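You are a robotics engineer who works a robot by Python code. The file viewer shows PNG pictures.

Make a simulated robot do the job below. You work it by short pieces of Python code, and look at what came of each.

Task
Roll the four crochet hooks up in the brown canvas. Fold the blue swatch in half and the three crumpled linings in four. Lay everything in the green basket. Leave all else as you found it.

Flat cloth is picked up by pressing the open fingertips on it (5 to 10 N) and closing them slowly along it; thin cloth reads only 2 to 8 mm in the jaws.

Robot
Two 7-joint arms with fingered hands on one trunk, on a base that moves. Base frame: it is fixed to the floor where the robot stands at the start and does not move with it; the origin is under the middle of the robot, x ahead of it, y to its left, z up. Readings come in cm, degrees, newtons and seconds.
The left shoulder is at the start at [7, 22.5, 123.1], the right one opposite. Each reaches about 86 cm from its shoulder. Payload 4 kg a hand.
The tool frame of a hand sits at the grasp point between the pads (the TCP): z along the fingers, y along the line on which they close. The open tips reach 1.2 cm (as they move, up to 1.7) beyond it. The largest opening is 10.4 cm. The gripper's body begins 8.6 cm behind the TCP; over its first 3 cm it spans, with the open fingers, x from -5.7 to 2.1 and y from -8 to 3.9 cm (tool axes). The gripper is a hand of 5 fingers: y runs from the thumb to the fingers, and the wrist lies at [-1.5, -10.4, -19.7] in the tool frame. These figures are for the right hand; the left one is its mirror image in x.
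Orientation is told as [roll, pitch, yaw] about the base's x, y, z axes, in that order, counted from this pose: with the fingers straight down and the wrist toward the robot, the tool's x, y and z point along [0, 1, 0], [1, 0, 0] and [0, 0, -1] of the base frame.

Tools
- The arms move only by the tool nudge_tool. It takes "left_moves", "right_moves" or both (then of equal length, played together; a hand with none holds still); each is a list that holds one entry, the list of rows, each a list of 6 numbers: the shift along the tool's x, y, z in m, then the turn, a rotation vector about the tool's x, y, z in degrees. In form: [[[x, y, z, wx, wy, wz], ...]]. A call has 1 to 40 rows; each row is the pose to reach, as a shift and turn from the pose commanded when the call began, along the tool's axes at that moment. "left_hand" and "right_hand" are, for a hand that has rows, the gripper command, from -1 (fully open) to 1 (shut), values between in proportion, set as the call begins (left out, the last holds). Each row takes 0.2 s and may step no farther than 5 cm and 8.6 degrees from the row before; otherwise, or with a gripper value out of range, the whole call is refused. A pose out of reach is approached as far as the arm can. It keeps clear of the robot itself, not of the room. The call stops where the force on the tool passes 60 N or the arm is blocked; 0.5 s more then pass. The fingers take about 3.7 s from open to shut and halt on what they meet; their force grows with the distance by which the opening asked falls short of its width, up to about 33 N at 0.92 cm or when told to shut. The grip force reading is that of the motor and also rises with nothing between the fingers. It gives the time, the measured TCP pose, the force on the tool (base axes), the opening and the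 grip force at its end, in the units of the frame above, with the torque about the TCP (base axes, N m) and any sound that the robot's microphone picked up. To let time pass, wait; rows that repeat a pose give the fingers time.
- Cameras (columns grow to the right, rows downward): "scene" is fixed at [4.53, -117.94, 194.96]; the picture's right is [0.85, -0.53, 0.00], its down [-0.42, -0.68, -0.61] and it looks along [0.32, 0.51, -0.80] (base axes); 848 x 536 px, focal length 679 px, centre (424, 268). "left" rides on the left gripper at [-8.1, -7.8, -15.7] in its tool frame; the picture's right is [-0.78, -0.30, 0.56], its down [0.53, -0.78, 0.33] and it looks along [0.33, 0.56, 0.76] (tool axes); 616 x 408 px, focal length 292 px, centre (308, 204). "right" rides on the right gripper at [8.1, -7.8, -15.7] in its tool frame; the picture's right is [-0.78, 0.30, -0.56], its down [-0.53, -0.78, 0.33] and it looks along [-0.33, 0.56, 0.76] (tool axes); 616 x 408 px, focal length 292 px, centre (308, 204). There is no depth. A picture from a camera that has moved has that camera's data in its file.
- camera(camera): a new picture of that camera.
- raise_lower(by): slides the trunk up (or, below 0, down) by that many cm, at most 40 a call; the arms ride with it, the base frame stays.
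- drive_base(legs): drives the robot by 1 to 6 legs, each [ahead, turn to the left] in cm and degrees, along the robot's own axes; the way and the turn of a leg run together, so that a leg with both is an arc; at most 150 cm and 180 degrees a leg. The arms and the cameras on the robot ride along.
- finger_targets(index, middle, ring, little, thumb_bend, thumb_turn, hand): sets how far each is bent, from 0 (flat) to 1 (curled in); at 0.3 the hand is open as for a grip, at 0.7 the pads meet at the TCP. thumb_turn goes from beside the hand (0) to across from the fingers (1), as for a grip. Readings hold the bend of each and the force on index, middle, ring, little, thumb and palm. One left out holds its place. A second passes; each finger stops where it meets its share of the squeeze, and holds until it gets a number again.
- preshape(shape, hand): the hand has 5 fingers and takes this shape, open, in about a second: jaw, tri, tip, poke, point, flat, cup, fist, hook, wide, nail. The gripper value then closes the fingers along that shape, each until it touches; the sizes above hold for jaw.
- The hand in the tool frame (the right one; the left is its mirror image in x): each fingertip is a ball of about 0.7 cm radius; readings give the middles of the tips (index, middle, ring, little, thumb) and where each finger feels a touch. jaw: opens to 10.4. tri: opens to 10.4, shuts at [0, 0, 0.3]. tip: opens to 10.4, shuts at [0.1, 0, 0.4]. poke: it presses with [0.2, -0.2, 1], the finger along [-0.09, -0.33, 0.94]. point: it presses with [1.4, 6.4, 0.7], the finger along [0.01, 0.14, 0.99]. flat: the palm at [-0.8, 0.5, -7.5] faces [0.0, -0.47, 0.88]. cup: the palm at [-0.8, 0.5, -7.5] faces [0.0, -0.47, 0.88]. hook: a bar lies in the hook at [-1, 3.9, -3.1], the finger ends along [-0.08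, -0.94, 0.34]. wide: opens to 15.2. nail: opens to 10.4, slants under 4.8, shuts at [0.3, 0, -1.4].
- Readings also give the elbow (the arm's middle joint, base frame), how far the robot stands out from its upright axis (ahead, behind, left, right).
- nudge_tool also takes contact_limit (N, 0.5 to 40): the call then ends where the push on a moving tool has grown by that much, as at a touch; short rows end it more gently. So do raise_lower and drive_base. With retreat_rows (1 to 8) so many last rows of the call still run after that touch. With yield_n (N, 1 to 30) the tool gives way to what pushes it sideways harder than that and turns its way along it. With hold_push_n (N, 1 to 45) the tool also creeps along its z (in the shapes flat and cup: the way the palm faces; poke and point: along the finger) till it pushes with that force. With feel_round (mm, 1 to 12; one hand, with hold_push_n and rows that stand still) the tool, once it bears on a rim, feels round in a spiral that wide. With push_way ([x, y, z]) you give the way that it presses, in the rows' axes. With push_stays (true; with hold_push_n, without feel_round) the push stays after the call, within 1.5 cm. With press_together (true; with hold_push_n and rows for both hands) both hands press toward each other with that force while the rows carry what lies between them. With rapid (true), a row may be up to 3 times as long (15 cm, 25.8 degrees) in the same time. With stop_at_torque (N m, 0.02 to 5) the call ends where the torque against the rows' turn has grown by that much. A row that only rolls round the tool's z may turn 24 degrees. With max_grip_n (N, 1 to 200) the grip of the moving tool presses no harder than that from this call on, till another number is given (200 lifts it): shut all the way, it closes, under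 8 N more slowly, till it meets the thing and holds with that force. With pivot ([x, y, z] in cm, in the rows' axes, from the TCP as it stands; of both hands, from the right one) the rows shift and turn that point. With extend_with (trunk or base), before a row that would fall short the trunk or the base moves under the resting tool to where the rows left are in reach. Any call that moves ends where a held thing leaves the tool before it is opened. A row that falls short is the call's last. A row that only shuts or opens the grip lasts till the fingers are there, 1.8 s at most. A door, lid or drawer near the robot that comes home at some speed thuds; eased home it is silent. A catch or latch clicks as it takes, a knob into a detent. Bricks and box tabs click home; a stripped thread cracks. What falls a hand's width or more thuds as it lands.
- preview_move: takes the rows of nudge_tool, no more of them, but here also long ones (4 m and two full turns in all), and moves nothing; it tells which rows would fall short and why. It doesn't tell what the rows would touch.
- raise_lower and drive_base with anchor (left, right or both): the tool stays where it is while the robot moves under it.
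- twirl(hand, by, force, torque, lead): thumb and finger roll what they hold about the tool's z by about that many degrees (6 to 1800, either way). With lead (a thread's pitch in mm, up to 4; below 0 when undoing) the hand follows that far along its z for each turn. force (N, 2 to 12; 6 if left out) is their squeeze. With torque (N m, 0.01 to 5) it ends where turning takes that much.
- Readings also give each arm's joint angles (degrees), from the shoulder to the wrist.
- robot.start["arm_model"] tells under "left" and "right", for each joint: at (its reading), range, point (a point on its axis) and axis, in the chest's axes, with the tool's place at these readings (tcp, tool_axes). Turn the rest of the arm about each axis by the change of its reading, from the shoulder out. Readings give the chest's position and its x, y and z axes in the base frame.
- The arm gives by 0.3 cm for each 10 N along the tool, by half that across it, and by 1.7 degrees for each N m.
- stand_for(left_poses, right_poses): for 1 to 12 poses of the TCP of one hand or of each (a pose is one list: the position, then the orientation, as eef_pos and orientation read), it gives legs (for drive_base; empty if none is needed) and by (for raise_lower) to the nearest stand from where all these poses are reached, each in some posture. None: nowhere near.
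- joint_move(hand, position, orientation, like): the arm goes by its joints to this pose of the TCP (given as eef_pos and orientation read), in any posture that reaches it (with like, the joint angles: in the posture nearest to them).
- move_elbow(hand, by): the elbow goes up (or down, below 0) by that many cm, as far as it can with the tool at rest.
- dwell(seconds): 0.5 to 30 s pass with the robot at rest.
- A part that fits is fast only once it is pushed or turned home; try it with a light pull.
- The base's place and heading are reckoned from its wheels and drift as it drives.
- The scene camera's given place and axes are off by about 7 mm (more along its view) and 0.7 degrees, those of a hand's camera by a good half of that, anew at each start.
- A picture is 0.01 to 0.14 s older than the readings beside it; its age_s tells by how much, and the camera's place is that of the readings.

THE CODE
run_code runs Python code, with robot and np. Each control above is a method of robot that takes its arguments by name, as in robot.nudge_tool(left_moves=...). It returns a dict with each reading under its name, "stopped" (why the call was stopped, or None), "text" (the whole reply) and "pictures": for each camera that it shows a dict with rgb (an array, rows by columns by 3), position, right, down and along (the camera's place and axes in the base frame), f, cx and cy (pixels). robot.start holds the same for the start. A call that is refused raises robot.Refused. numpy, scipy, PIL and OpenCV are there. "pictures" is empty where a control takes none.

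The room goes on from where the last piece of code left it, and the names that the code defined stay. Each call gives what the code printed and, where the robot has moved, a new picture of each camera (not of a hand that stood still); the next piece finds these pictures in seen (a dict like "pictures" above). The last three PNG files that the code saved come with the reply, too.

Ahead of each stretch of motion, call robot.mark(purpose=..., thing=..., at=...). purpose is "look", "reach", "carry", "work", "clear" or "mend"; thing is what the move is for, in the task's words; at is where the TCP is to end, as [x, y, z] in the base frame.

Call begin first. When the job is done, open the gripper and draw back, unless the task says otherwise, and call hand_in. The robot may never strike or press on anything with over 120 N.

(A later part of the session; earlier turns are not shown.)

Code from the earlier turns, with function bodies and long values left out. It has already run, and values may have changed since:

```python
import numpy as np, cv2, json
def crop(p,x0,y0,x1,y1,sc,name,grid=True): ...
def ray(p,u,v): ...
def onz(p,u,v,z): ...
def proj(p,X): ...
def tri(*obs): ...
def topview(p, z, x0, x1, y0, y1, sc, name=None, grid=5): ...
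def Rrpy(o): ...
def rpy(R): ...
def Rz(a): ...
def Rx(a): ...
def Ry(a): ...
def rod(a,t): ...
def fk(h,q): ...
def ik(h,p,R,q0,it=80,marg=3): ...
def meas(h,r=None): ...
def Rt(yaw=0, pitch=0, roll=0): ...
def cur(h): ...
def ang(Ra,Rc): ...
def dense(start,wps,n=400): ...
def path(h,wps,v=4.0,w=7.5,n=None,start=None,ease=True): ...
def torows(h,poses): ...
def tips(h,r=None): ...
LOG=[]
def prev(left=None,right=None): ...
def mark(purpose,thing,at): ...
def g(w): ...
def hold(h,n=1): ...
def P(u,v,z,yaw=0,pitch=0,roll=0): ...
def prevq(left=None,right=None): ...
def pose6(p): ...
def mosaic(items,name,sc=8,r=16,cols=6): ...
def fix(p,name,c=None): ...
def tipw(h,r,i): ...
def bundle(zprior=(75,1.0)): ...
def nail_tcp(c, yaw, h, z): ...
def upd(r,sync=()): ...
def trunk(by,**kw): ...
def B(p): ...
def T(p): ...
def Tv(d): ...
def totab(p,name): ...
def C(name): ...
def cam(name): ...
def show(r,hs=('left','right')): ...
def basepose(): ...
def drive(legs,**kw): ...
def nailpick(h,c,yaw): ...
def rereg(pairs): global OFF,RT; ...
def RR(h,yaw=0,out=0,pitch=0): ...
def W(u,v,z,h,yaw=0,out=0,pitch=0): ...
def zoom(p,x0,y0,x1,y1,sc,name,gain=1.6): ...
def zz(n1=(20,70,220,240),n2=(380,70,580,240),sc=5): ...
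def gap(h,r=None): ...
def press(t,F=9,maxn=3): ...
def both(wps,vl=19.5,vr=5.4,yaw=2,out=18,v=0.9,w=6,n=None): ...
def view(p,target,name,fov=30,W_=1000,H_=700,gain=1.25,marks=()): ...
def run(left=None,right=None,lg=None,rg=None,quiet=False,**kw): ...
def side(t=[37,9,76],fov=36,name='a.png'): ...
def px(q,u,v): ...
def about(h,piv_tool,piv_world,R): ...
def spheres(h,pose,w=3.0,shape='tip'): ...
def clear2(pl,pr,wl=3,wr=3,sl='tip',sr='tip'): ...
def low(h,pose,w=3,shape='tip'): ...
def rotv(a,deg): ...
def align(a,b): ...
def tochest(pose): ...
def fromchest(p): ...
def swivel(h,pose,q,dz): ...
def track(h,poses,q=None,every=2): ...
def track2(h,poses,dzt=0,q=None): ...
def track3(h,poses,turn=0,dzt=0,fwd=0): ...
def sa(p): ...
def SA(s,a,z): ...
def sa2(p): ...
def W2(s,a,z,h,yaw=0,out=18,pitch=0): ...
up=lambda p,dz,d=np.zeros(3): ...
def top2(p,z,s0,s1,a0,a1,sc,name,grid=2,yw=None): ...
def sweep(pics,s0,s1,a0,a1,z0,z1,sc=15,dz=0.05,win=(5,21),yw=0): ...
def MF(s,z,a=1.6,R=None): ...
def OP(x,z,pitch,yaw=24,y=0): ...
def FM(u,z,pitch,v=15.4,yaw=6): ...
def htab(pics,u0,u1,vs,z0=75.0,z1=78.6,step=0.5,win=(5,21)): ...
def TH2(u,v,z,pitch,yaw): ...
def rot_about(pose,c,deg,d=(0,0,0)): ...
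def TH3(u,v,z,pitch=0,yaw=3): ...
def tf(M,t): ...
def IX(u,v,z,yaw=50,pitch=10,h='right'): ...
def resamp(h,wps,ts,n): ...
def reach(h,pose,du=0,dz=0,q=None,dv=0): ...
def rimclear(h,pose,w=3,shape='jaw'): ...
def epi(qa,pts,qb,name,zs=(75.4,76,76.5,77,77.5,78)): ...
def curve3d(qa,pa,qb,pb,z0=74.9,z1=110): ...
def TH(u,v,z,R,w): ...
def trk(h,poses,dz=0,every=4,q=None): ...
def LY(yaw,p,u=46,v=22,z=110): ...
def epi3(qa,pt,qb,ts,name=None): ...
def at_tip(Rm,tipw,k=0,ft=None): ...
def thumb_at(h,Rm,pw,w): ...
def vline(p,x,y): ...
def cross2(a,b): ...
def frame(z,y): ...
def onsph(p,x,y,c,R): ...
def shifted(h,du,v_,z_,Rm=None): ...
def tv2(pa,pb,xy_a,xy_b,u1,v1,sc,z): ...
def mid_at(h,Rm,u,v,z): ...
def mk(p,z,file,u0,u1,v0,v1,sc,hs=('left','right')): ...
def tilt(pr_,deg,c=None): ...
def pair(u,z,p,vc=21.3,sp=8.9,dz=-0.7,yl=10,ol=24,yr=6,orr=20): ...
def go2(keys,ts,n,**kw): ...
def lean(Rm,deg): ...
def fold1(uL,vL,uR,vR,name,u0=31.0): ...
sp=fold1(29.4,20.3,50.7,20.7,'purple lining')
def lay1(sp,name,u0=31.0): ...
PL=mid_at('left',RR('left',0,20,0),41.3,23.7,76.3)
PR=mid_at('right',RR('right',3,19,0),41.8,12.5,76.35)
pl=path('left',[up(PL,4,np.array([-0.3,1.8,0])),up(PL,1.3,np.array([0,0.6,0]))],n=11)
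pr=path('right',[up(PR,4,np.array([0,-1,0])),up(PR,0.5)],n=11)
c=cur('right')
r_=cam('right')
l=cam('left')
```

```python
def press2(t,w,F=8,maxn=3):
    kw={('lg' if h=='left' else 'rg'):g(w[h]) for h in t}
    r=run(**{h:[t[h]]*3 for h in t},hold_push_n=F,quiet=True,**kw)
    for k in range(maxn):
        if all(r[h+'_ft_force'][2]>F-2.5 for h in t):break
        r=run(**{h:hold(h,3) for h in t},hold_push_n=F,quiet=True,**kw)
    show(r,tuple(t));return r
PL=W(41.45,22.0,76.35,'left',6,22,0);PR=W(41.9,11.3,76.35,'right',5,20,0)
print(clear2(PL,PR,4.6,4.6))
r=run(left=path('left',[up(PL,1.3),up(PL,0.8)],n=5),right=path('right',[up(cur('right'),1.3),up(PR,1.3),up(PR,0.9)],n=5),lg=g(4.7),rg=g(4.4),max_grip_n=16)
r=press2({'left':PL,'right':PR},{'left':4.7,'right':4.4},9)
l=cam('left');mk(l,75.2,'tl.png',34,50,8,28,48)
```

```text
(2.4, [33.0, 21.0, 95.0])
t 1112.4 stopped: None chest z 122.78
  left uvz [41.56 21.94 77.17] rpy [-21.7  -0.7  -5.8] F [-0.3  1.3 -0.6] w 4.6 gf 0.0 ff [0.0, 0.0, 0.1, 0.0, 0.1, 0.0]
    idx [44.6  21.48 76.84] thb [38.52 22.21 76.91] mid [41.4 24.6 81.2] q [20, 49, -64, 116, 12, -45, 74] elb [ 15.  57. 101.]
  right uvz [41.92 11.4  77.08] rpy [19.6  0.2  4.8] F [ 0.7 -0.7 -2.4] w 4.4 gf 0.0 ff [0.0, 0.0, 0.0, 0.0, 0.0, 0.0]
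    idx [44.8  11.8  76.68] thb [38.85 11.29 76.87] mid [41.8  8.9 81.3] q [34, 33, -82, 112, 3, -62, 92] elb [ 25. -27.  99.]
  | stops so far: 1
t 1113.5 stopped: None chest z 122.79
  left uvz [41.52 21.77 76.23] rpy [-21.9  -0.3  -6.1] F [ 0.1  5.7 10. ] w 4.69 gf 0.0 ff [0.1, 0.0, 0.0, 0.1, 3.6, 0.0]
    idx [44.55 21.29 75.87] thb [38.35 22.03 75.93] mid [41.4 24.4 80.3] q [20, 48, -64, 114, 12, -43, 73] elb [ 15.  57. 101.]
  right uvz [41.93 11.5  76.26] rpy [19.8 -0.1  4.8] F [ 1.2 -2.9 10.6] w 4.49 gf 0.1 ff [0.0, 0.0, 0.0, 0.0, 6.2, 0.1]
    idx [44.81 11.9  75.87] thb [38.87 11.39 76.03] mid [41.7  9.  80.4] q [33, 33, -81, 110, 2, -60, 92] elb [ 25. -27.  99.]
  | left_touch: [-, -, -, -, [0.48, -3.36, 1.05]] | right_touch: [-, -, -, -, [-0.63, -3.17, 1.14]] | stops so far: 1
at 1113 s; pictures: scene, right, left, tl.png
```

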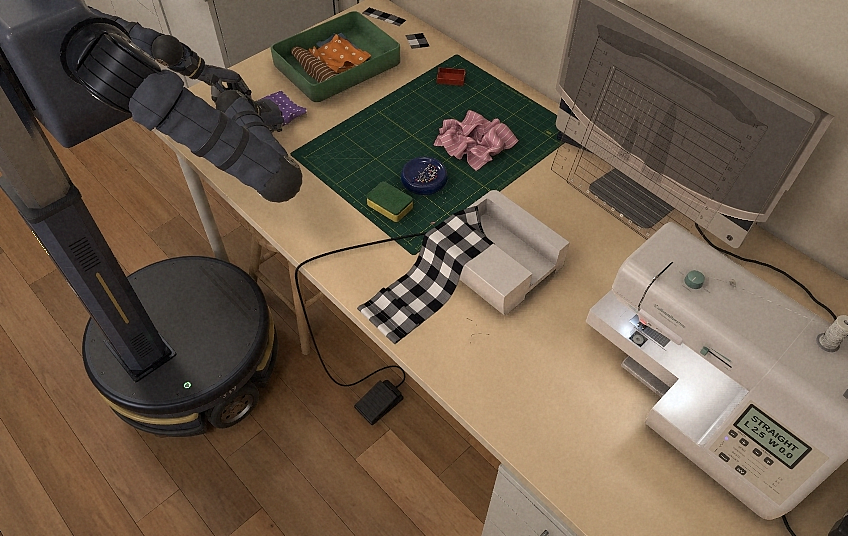

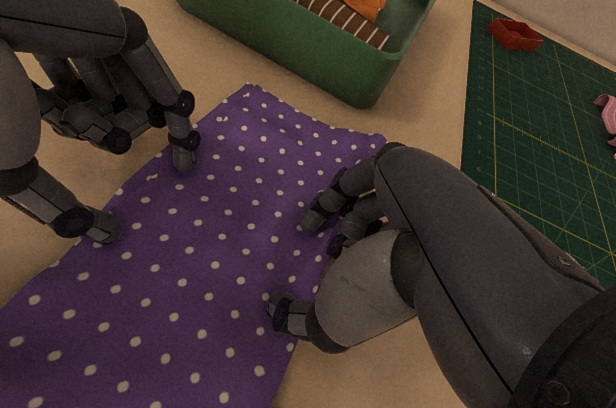

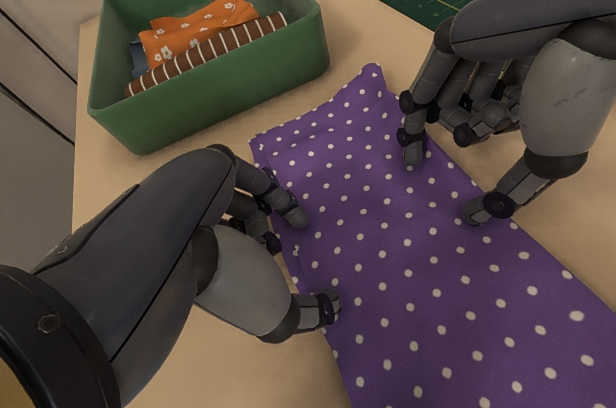

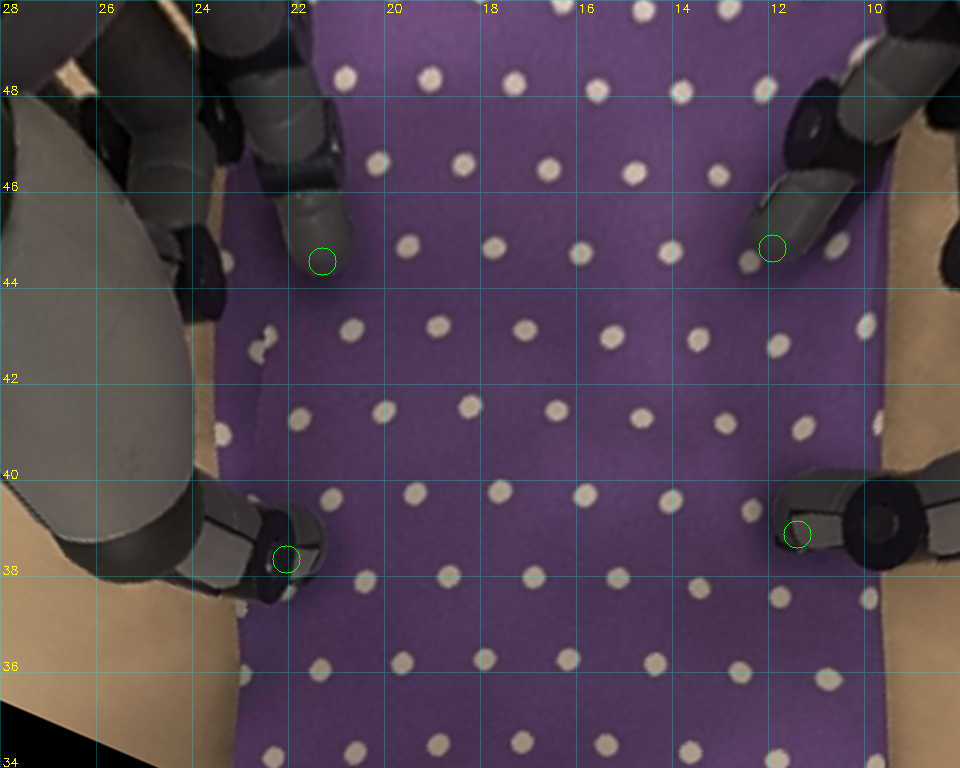

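```python
r=run(left=hold('left',17),right=hold('right',17),lg=1,rg=1,hold_push_n=8,max_grip_n=7.9)
L=cur('left');Rr=cur('right')
r=run(left=[L,L]+path('left',[up(L,5)],n=6),right=[Rr,Rr]+path('right',[up(Rr,5)],n=6),lg=1,rg=1,max_grip_n=16)
print(r['left_fingertips'],r['right_fingertips'])
r_=cam('right');l=cam('left');vl=view(l,(42,20,78),'vl.png',fov=50,W_=900,H_=700);vr=view(r_,(42,20,78),'vr.png',fov=50,W_=900,H_=700)
```

```text
t 1120.0 stopped: None chest z 122.78
  left uvz [41.4  21.67 76.29] rpy [-22.1  -0.6  -6. ] F [-0.7  3.3  7.4] w 0.0 gf 7.5 ff [0.0, 0.0, 0.0, 0.0, 0.1, 0.0]
    idx [41.74 21.33 75.99] thb [40.13 21.59 76.  ] mid [41.3 24.7 81.4] q [20, 48, -64, 114, 12, -43, 73] elb [ 15.  57. 101.]
  right uvz [41.81 11.61 76.34] rpy [20.1 -0.2  5. ] F [-1.2 -1.5  7.6] w 0.0 gf 7.6 ff [0.0, 0.0, 0.0, 0.0, 2.3, 0.0]
    idx [42.57 12.   75.89] thb [41.06 11.82 75.92] mid [41.8  8.9 81.6] q [33, 33, -81, 111, 2, -60, 91] elb [ 25. -27.  99.]
  | right_touch: [-, -, -, -, [-0.45, -0.93, 1.18]] | stops so far: 1
t 1122.0 stopped: None chest z 122.89
  left uvz [41.47 21.83 80.97] rpy [-21.8  -0.5  -5.9] F [0.2 0.5 0.1] w 0.0 gf 7.0 ff [0.0, 0.0, 0.0, 0.0, 0.0, 0.0]
    idx [41.81 21.44 80.63] thb [40.44 21.74 80.64] mid [41.4 24.9 86.1] q [22, 50, -62, 122, 16, -50, 73] elb [ 16.  58. 103.]
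  right uvz [41.87 11.51 80.79] rpy [19.8  0.   4.9] F [ 0.3 -0.4 -2.9] w 0.0 gf 7.1 ff [0.1, 0.0, 0.0, 0.1, 0.0, 0.1]
    idx [42.53 11.84 80.4 ] thb [41.12 11.72 80.37] mid [41.9  8.7 86. ] q [36, 34, -80, 118, 7, -66, 90] elb [ 26. -28. 100.]
  | stops so far: 1
[[-0.2, 0.38, 0.45], [0.91, -0.37, -5.88], [2.52, -0.56, -6.49], [3.65, -0.65, -6.99], [-0.06, -1.01, 0.37]] [[0.12, 0.69, 0.46], [-0.82, -0.17, -5.87], [-2.56, -0.37, -6.61], [-3.69, -0.52, -7.1], [0.11, -0.73, 0.49]]
at 1122 s; pictures: scene, right, left, vl.png, vr.png
```

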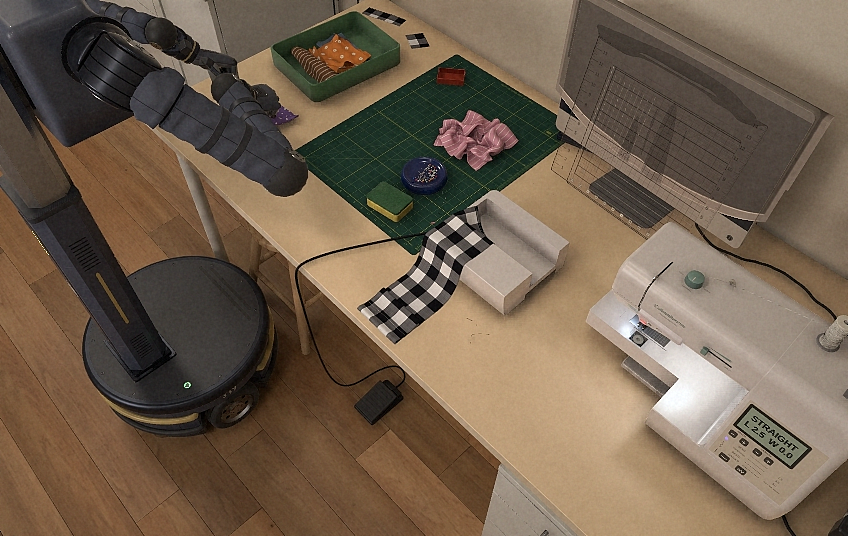

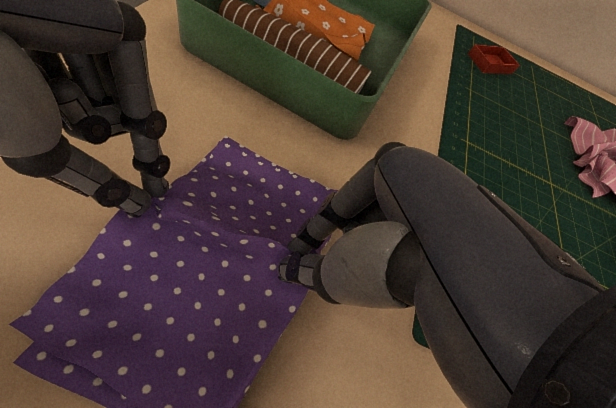

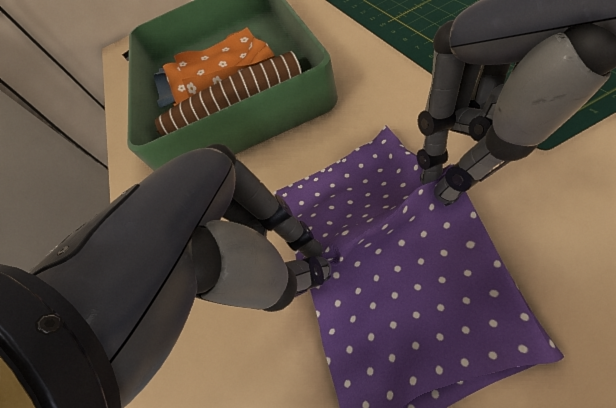

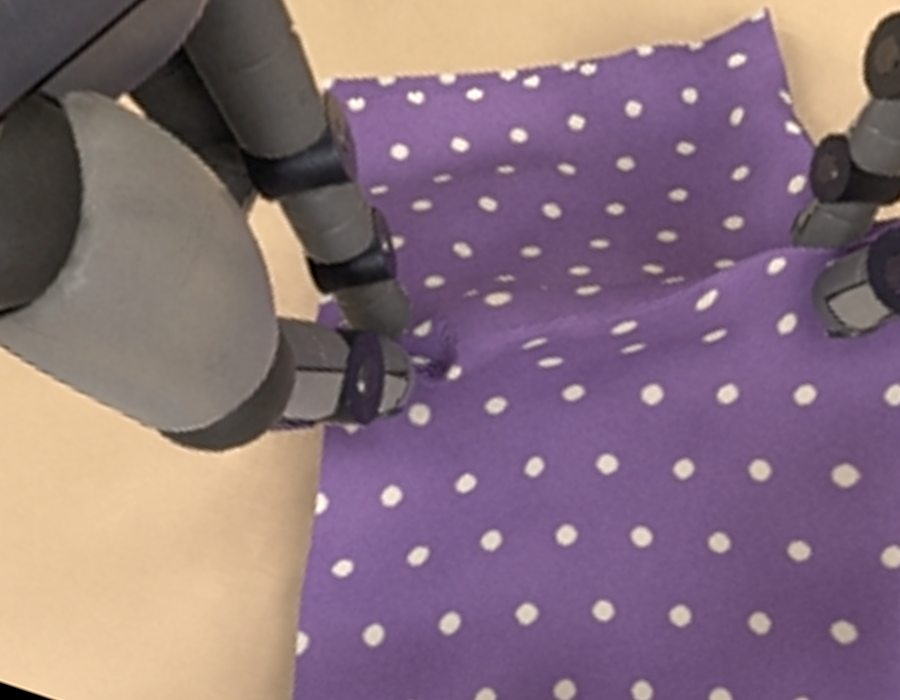

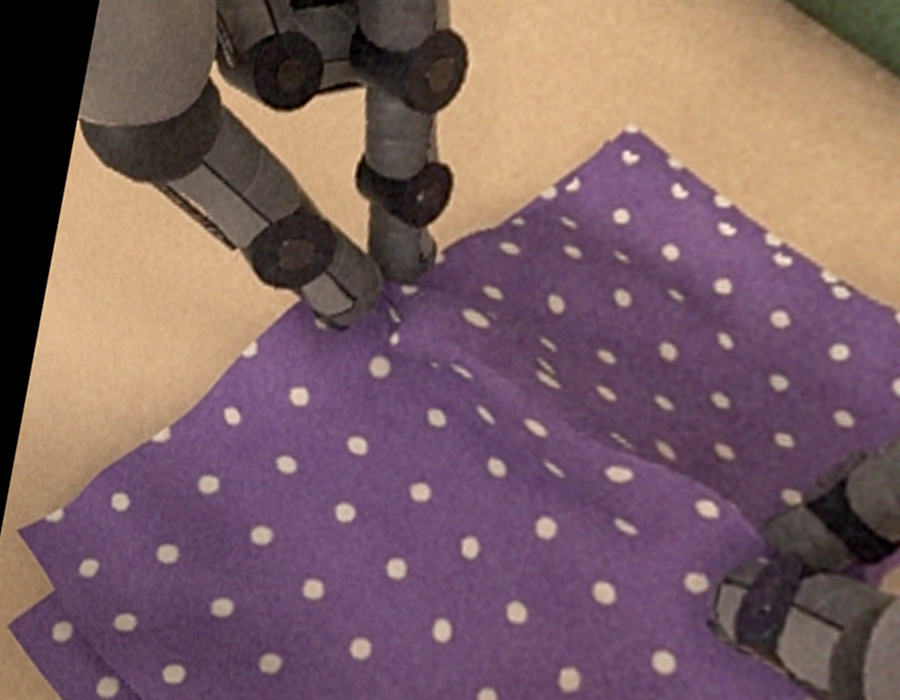

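```python
topview(l,75.2,26,56,6,28,32,'tl.png',grid=2);topview(r_,75.2,26,56,6,28,32,'tr.png',grid=2)
s=cam('scene');_=view(s,(42,17,77),'sv.png',fov=12)
print(l['position'],r_['position'])
```

```text
[33.38478088 20.95909045 98.11320326] [34.59527766 12.66776168 97.51412521]
at 1122 s; pictures: tl.png, tr.png, sv.png
```

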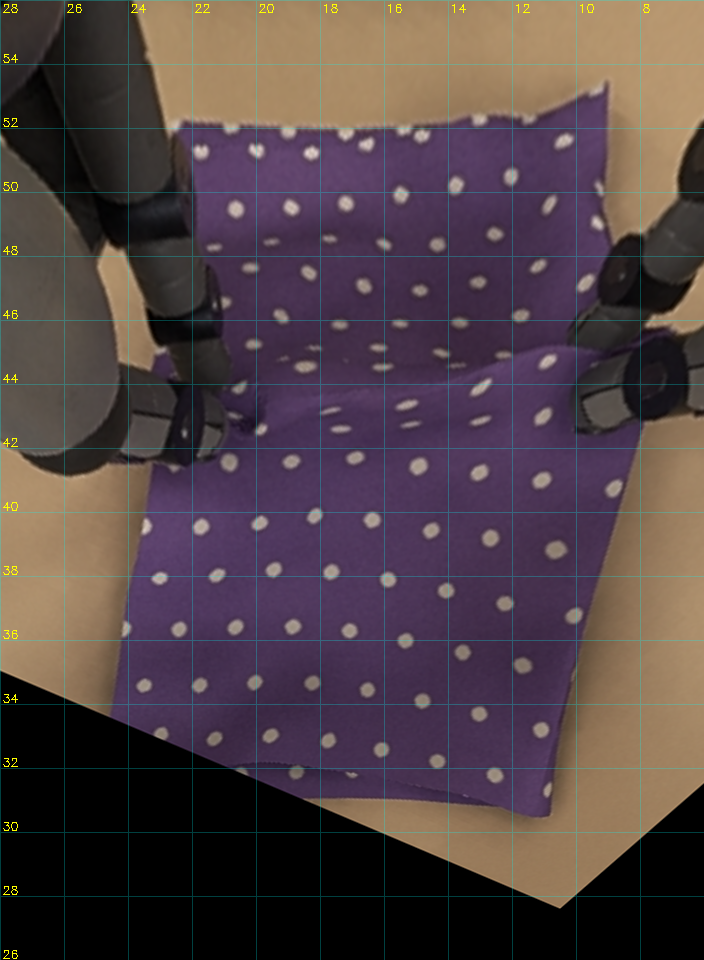

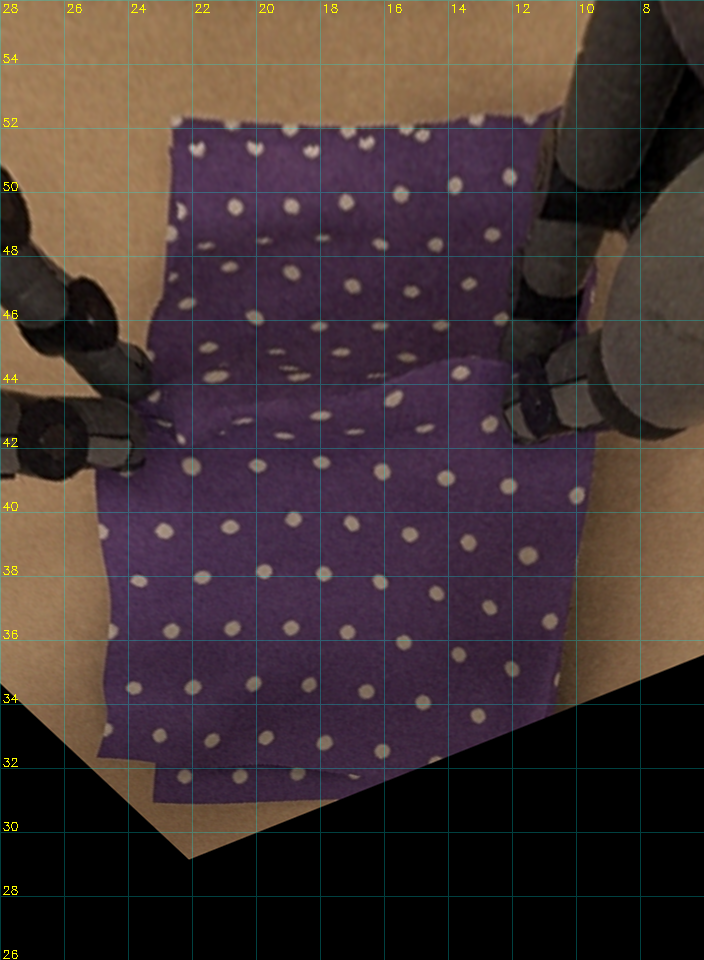

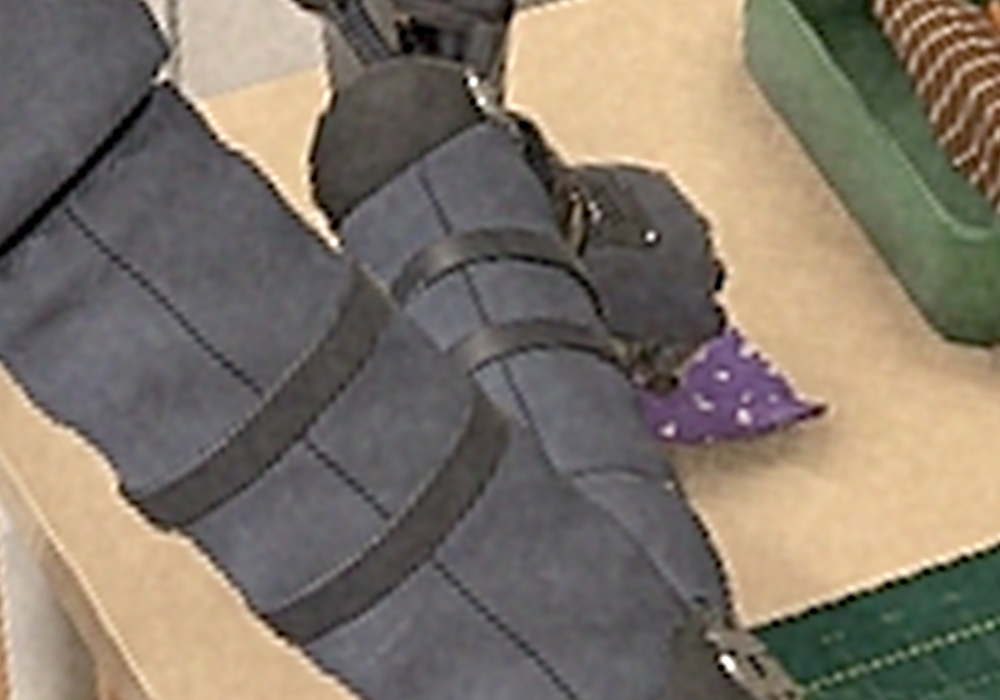

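```python
L=cur('left');Rr=cur('right')
r=run(left=path('left',[up(L,5.5,np.array([0.6,1.2,0]))],n=6),right=path('right',[up(Rr,5.5,np.array([0.3,1.0,0]))],n=6),lg=1,rg=1,max_grip_n=16)
print(r['left_fingertips'],r['right_fingertips'])
r_=cam('right');l=cam('left');vl=view(l,(42,19,80),'vl.png',fov=50,W_=900,H_=700);vr=view(r_,(42,19,80),'vr.png',fov=50,W_=900,H_=700)
```

```text
t 1123.9 stopped: None chest z 122.89
  left uvz [41.99 22.97 86.44] rpy [-21.8  -0.5  -5.9] F [-1.2  1.4  0.7] w 0.0 gf 7.4 ff [0.0, 0.1, 0.0, 0.0, 0.1, 0.1]
    idx [42.34 22.58 86.1 ] thb [40.97 22.89 86.11] mid [41.9 26.  91.6] q [27, 54, -59, 128, 25, -55, 71] elb [ 17.  59. 105.]
  right uvz [42.17 12.56 86.34] rpy [19.8  0.   4.9] F [-0.2  0.7 -3. ] w 0.0 gf 7.2 ff [0.1, 0.0, 0.1, 0.1, 0.0, 0.1]
    idx [42.84 12.89 85.95] thb [41.42 12.77 85.92] mid [42.2  9.8 91.6] q [40, 32, -76, 123, 13, -75, 88] elb [ 28. -27. 101.]
  | stops so far: 1
[[-0.2, 0.38, 0.45], [0.91, -0.37, -5.88], [2.52, -0.56, -6.49], [3.65, -0.65, -6.99], [-0.06, -1.01, 0.37]] [[0.12, 0.69, 0.46], [-0.82, -0.17, -5.87], [-2.56, -0.37, -6.61], [-3.69, -0.52, -7.1], [0.11, -0.73, 0.49]]
at 1124 s; pictures: scene, right, left, vl.png, vr.png
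```

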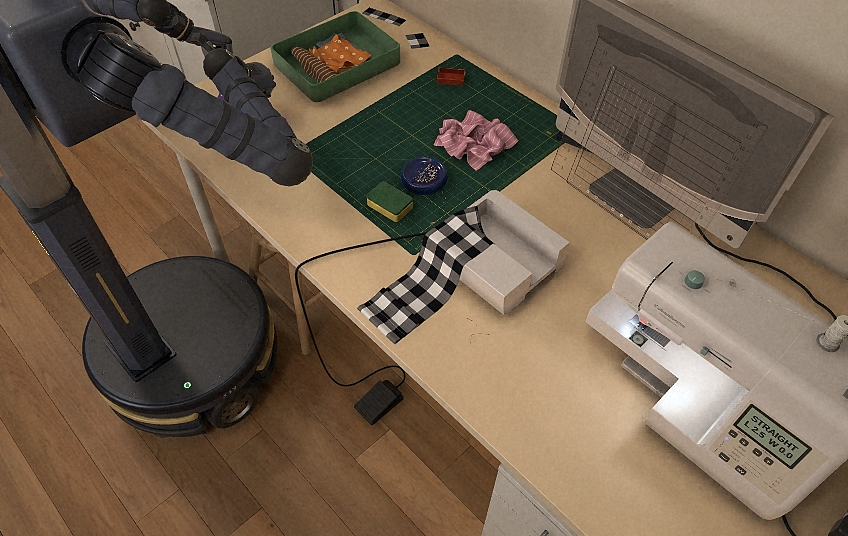

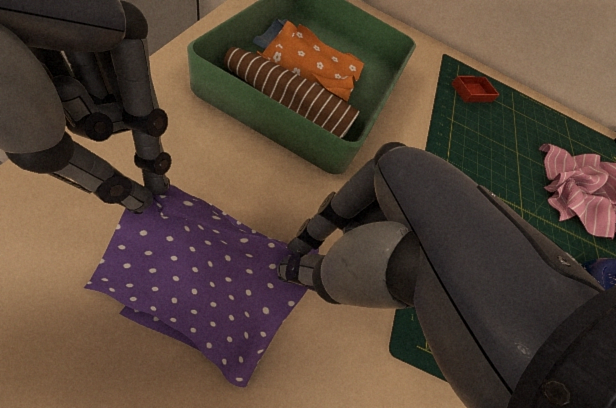

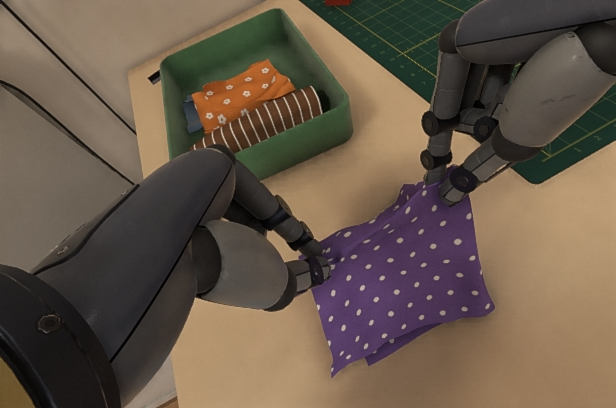

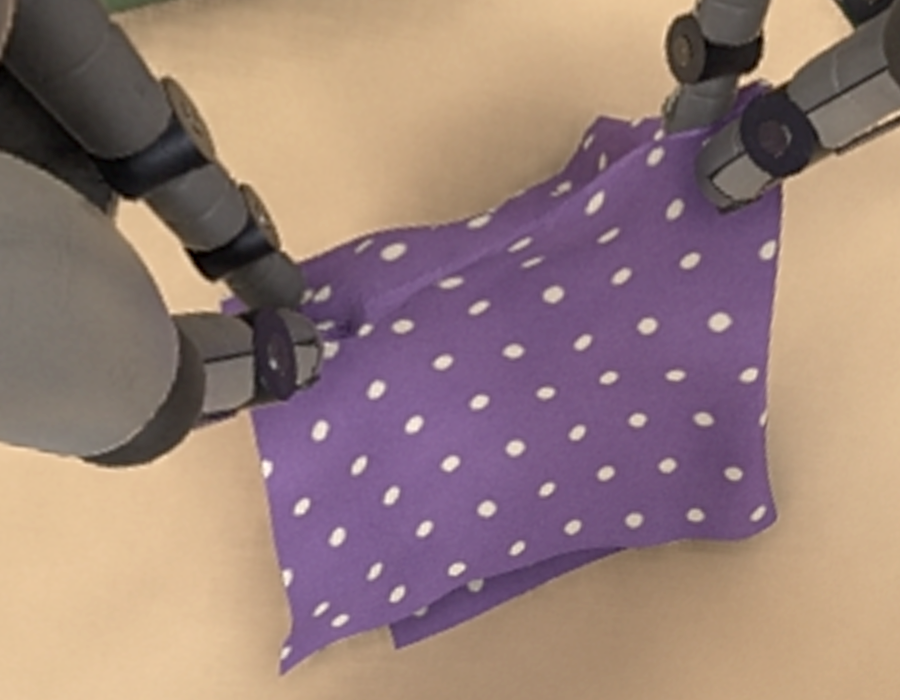

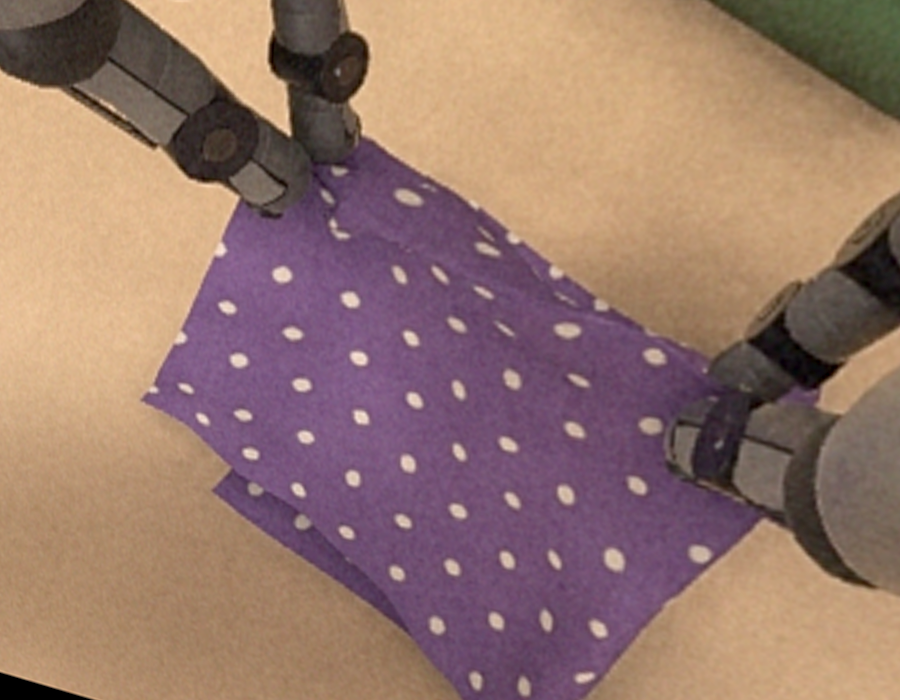

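```python
a=tri((vl,397,648),(vr,214,490));b=tri((vl,281,673),(vr,142,399));print(a,b)
t=tips('left')[[0,4]].mean(0);print(t,np.linalg.norm(a[0]-t),np.linalg.norm(b[0]-t))
print(tri((vl,393,252),(vr,408,197)),tri((vl,402,326),(vr,400,273)),tri((vl,376,389),(vr,350,298)),tri((vl,320,430),(vr,282,274)),tri((vl,553,294),(vr,512,379)),tri((vl,596,203),(vr,567,330)),tri((vl,655,156),(vr,654,356)))
```

```text
(array([35.82, 22.97, 75.38]), [0.0, 0.0]) (array([36.41, 26.05, 76.44]), [0.14, 0.14])
[41.6551514  22.73512864 86.10486243] 12.211749689462069 11.485188332731914
(array([42.15, 20.14, 86.35]), [0.01, 0.01]) (array([41.78, 20.24, 83.37]), [0.0, 0.0]) (array([41.02, 21.24, 82.04]), [0.0, 0.0]) (array([40.42, 22.76, 82.46]), [0.0, 0.0]) (array([41.25, 16.76, 83.35]), [0.03, 0.03]) (array([41.63, 16.01, 86.5 ]), [0.02, 0.02]) (array([42.18, 14.44, 86.48]), [0.03, 0.03])
at 1124 s; pictures: none, as the robot has not moved
```

```python
def pair(u,z,p,vc=21.3,sp=10.45,dz=0.0,yl=8,ol=22,yr=6,orr=20):
    return W(u,vc+sp/2,z+dz,'left',yl,ol,p),W(u,vc-sp/2,z,'right',yr,orr,p)
mark('carry','purple lining',(73,21.3,81))
r=go2([dict(u=45,z=91.5,p=-4,vc=19.3),dict(u=52,z=96,p=-14,vc=20.5)],[0,0.45,1],10,lg=1,rg=1)
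r_=cam('right');l=cam('left');vl=view(l,(52,20.5,89),'vl.png',fov=55,W_=900,H_=700);vr=view(r_,(52,20.5,89),'vr.png',fov=55,W_=900,H_=700)
```

```text
clear 2.2
t 1126.6 stopped: None chest z 122.81
  left uvz [51.96 25.67 96.05] rpy [-19.9 -14.4  -7.9] F [ 0.5  0.5 -0.2] w 0.0 gf 7.6 ff [0.0, 0.0, 0.0, 0.0, 0.0, 0.1]
    idx [52.37 25.27 95.8 ] thb [51.05 25.61 95.48] mid [ 50.7  28.7 101. ] q [39, 56, -54, 124, 33, -50, 62] elb [ 20.  60. 108.]
  right uvz [52.06 15.35 96.  ] rpy [ 18.3 -13.8   6.3] F [-0.1  0.8 -1.5] w 0.0 gf 7.3 ff [0.1, 0.0, 0.0, 0.1, 0.0, 0.1]
    idx [52.79 15.69 95.78] thb [51.42 15.54 95.41] mid [ 50.9  12.6 101.1] q [53, 26, -72, 117, 14, -75, 82] elb [ 33. -24. 105.]
  | stops so far: 1
at 1127 s; pictures: scene, right, left, vl.png, vr.png
```

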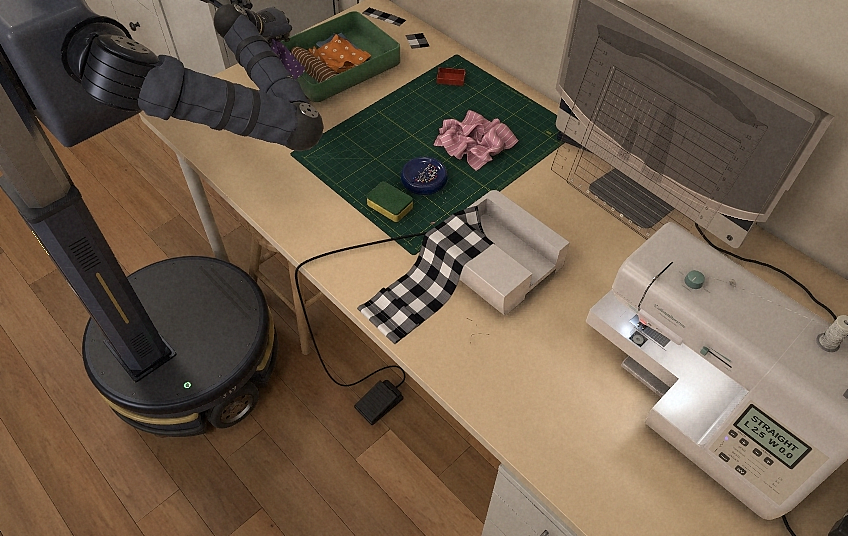

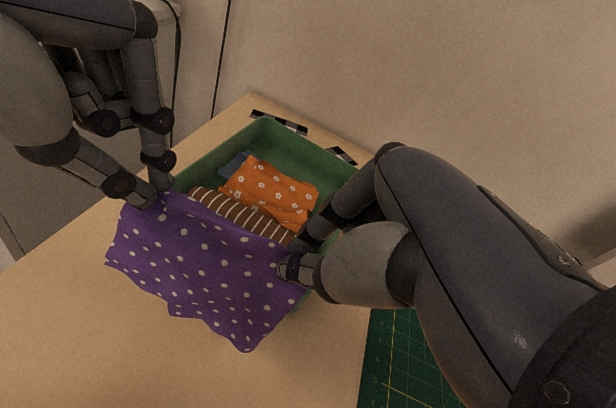

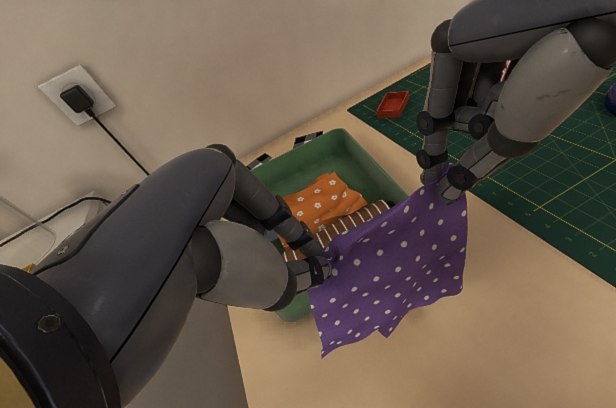

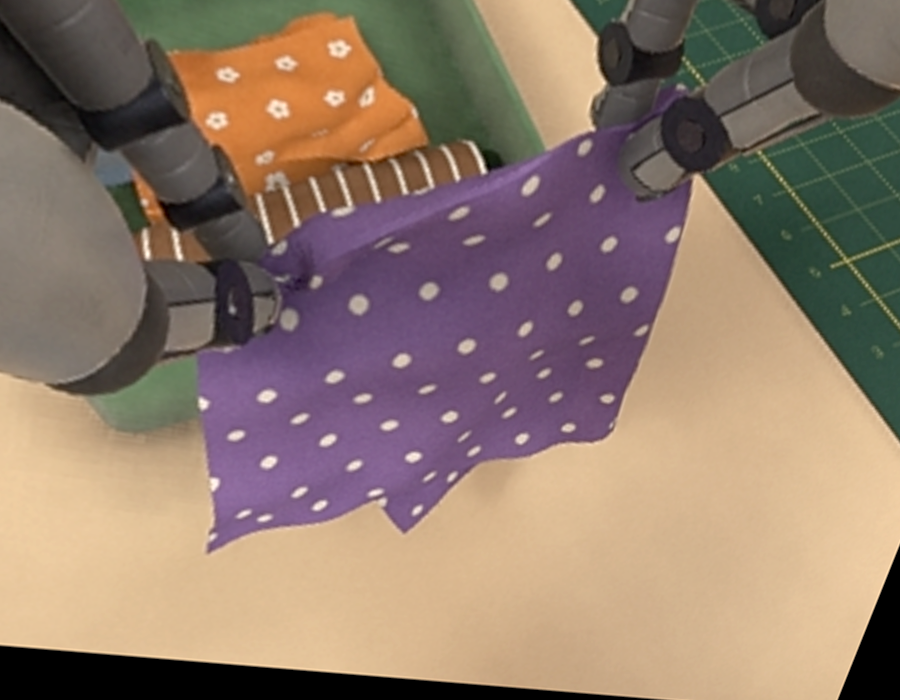

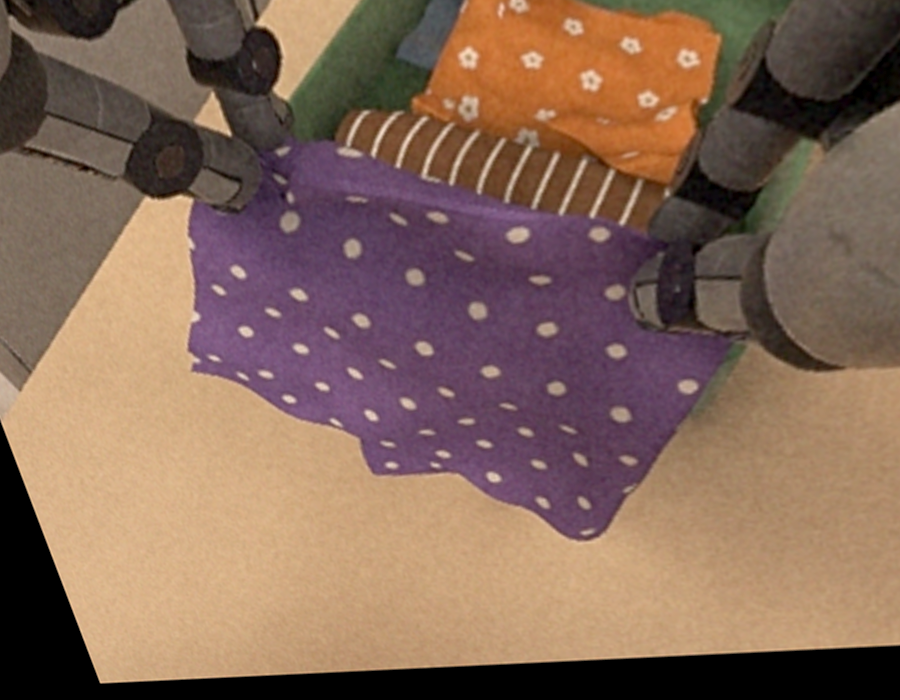

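```python
print(tri((vl,406,533),(vr,374,474)),tri((vl,207,553),(vr,191,371)),tri((vl,612,436),(vr,592,540)))
```

```text
(array([50.34, 22.92, 80.44]), [0.22, 0.22]) (array([50.31, 29.15, 84.74]), [0.09, 0.09]) (array([50.37, 14.85, 82.16]), [0.04, 0.04])
at 1127 s; pictures: none, as the robot has not moved
```

```python
L0=cur('left');R0=cur('right');pv=tips('right')[[0,4]].mean(0)
def rotp(pose,deg,c,d=np.zeros(3)):
    M=Rx(-deg);return (c+M@(pose[0]-c)+d,M@pose[1])
for d in (np.zeros(3),np.array([3,-4,1.]),np.array([0,-6,0.])):
  for a,b in [(25,42),(30,42),(20,40)]:
    Rq=rotp(R0,a,pv,d);Lq=rotp(L0,b,pv,d);print(d,a,b,Lq[0].round(1),reach('left',Lq)[:2],reach('right',Rq)[:2],clear2(Lq,Rq,2.6,0)[0],rimclear('left',Lq,2.6,'tip'))
```

```text
[0. 0. 0.] 25 42 [52.  23.4 89.1] ([25, 54, -60, 101, 39, 8, 72], 0.0) ([63, 14, -79, 110, 18, -96, 71], 0.0) 7.4 7.3
[0. 0. 0.] 30 42 [52.  23.4 89.1] ([25, 54, -60, 101, 39, 8, 72], 0.0) ([65, 12, -81, 108, 19, -100, 69], 0.0) 6.0 7.3
[0. 0. 0.] 20 40 [52.  23.6 89.4] ([25, 54, -59, 102, 39, 5, 71], 0.0) ([61, 17, -78, 112, 18, -93, 73], 0.0) 8.0 7.7
[ 3. -4.  1.] 25 42 [55.  19.4 90.1] ([28, 46, -59, 98, 40, 1, 70], 0.0) ([65, 21, -77, 110, 22, -91, 68], 0.0) 7.4 6.6
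[ 3. -4.  1.] 30 42 [55.  19.4 90.1] ([28, 46, -59, 98, 40, 1, 70], 0.0) ([66, 19, -79, 108, 22, -95, 66], 0.0) 6.0 6.6
[ 3. -4.  1.] 20 40 [55.  19.6 90.4] ([29, 47, -58, 100, 39, -1, 69], 0.0) ([63, 24, -76, 112, 22, -87, 70], 0.0) 8.0 7.0
[ 0. -6.  0.] 25 42 [52.  17.4 89.1] ([19, 43, -52, 102, 28, -2, 75], 0.0) ([62, 25, -78, 118, 20, -94, 70], 0.0) 7.4 7.1
[ 0. -6.  0.] 30 42 [52.  17.4 89.1] ([19, 43, -52, 102, 28, -2, 75], 0.0) ([64, 22, -80, 116, 20, -98, 68], 0.0) 6.0 7.1
[ 0. -6.  0.] 20 40 [52.  17.6 89.4] ([20, 44, -51, 104, 28, -5, 74], 0.0) ([60, 28, -76, 119, 19, -89, 72], 0.0) 8.0 7.5
at 1127 s; pictures: none, as the robot has not moved
```

```python
d=np.array([-2.5,-1.5,1.0]);Mp=Ry(7)
def rot2(pose,a_pos,a_ori):
    p=pv+Mp@Rx(-a_pos)@(pose[0]-pv)+d;return (p,Mp@Rx(-a_ori)@pose[1])
Lq=rot2(L0,41,28);Rq=rot2(R0,24,24)
pl=path('left',[rot2(L0,20,14),Lq],n=10);pr=path('right',[rot2(R0,12,12),Rq],n=10)
trk('left',pl,every=9);trk('right',pr,every=9);print(clear2(Lq,Rq,2.6,0),np.linalg.norm(Lq[0]-Rq[0]))
mark('mend','purple lining: nest the inner layer for a deeper pinch',Lq[0])
r=run(left=pl,right=pr)
r_=cam('right');l=cam('left');s=cam('scene');c=np.array([49.5,15,88]);vl=view(l,c,'vl.png',fov=60,W_=900,H_=700);vr=view(r_,c,'vr.png',fov=60,W_=900,H_=700);_=view(s,c,'sv.png',fov=14)
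```

```text
0 [ 39  56 -54 124  35 -49  62] err 0.0 elb(chest) [ 20.  49. -14.] wr [ 39.  24. -12.]
9 [ 22  55 -51 116  36 -20  72] err 0.0 elb(chest) [ 16.  49. -18.] wr [ 37.  26. -22.]
0 [ 53  26 -72 118  15 -76  82] err 0.0 elb(chest) [ 32. -35. -18.] wr [ 37.  -6. -11.]
9 [ 64  17 -76 114  28 -99  72] err 0.0 elb(chest) [ 36. -30. -14.] wr [37. -0. -7.]
(3.8, [38.0, 29.0, 106.0]) 10.55507442508342
t 1129.7 stopped: None chest z 122.82
  left uvz [48.7  21.91 90.36] rpy [-48.9  -9.3  -0.4] F [0.8 1.  2.5] w 0.0 gf 7.2 ff [0.0, 0.0, 0.1, 0.0, 0.0, 0.0]
    idx [49.09 21.44 90.28] thb [47.73 21.6  90.  ] mid [47.9 26.9 93.4] q [22, 55, -51, 116, 34, -20, 73] elb [ 15.  60. 105.]
  right uvz [49.59 14.06 97.03] rpy [-4.5 -3.3 11.1] F [ 0.  -0.8  0.7] w 0.0 gf 7.4 ff [0.1, 0.1, 0.0, 0.0, 0.0, 0.0]
    idx [50.28 14.28 96.6 ] thb [48.89 13.99 96.49] mid [ 49.2  13.6 102.9] q [64, 17, -77, 113, 28, -99, 72] elb [ 38. -18. 109.]
  | stops so far: 1
at 1130 s; pictures: scene, right, left, vl.png, vr.png, sv.png
```

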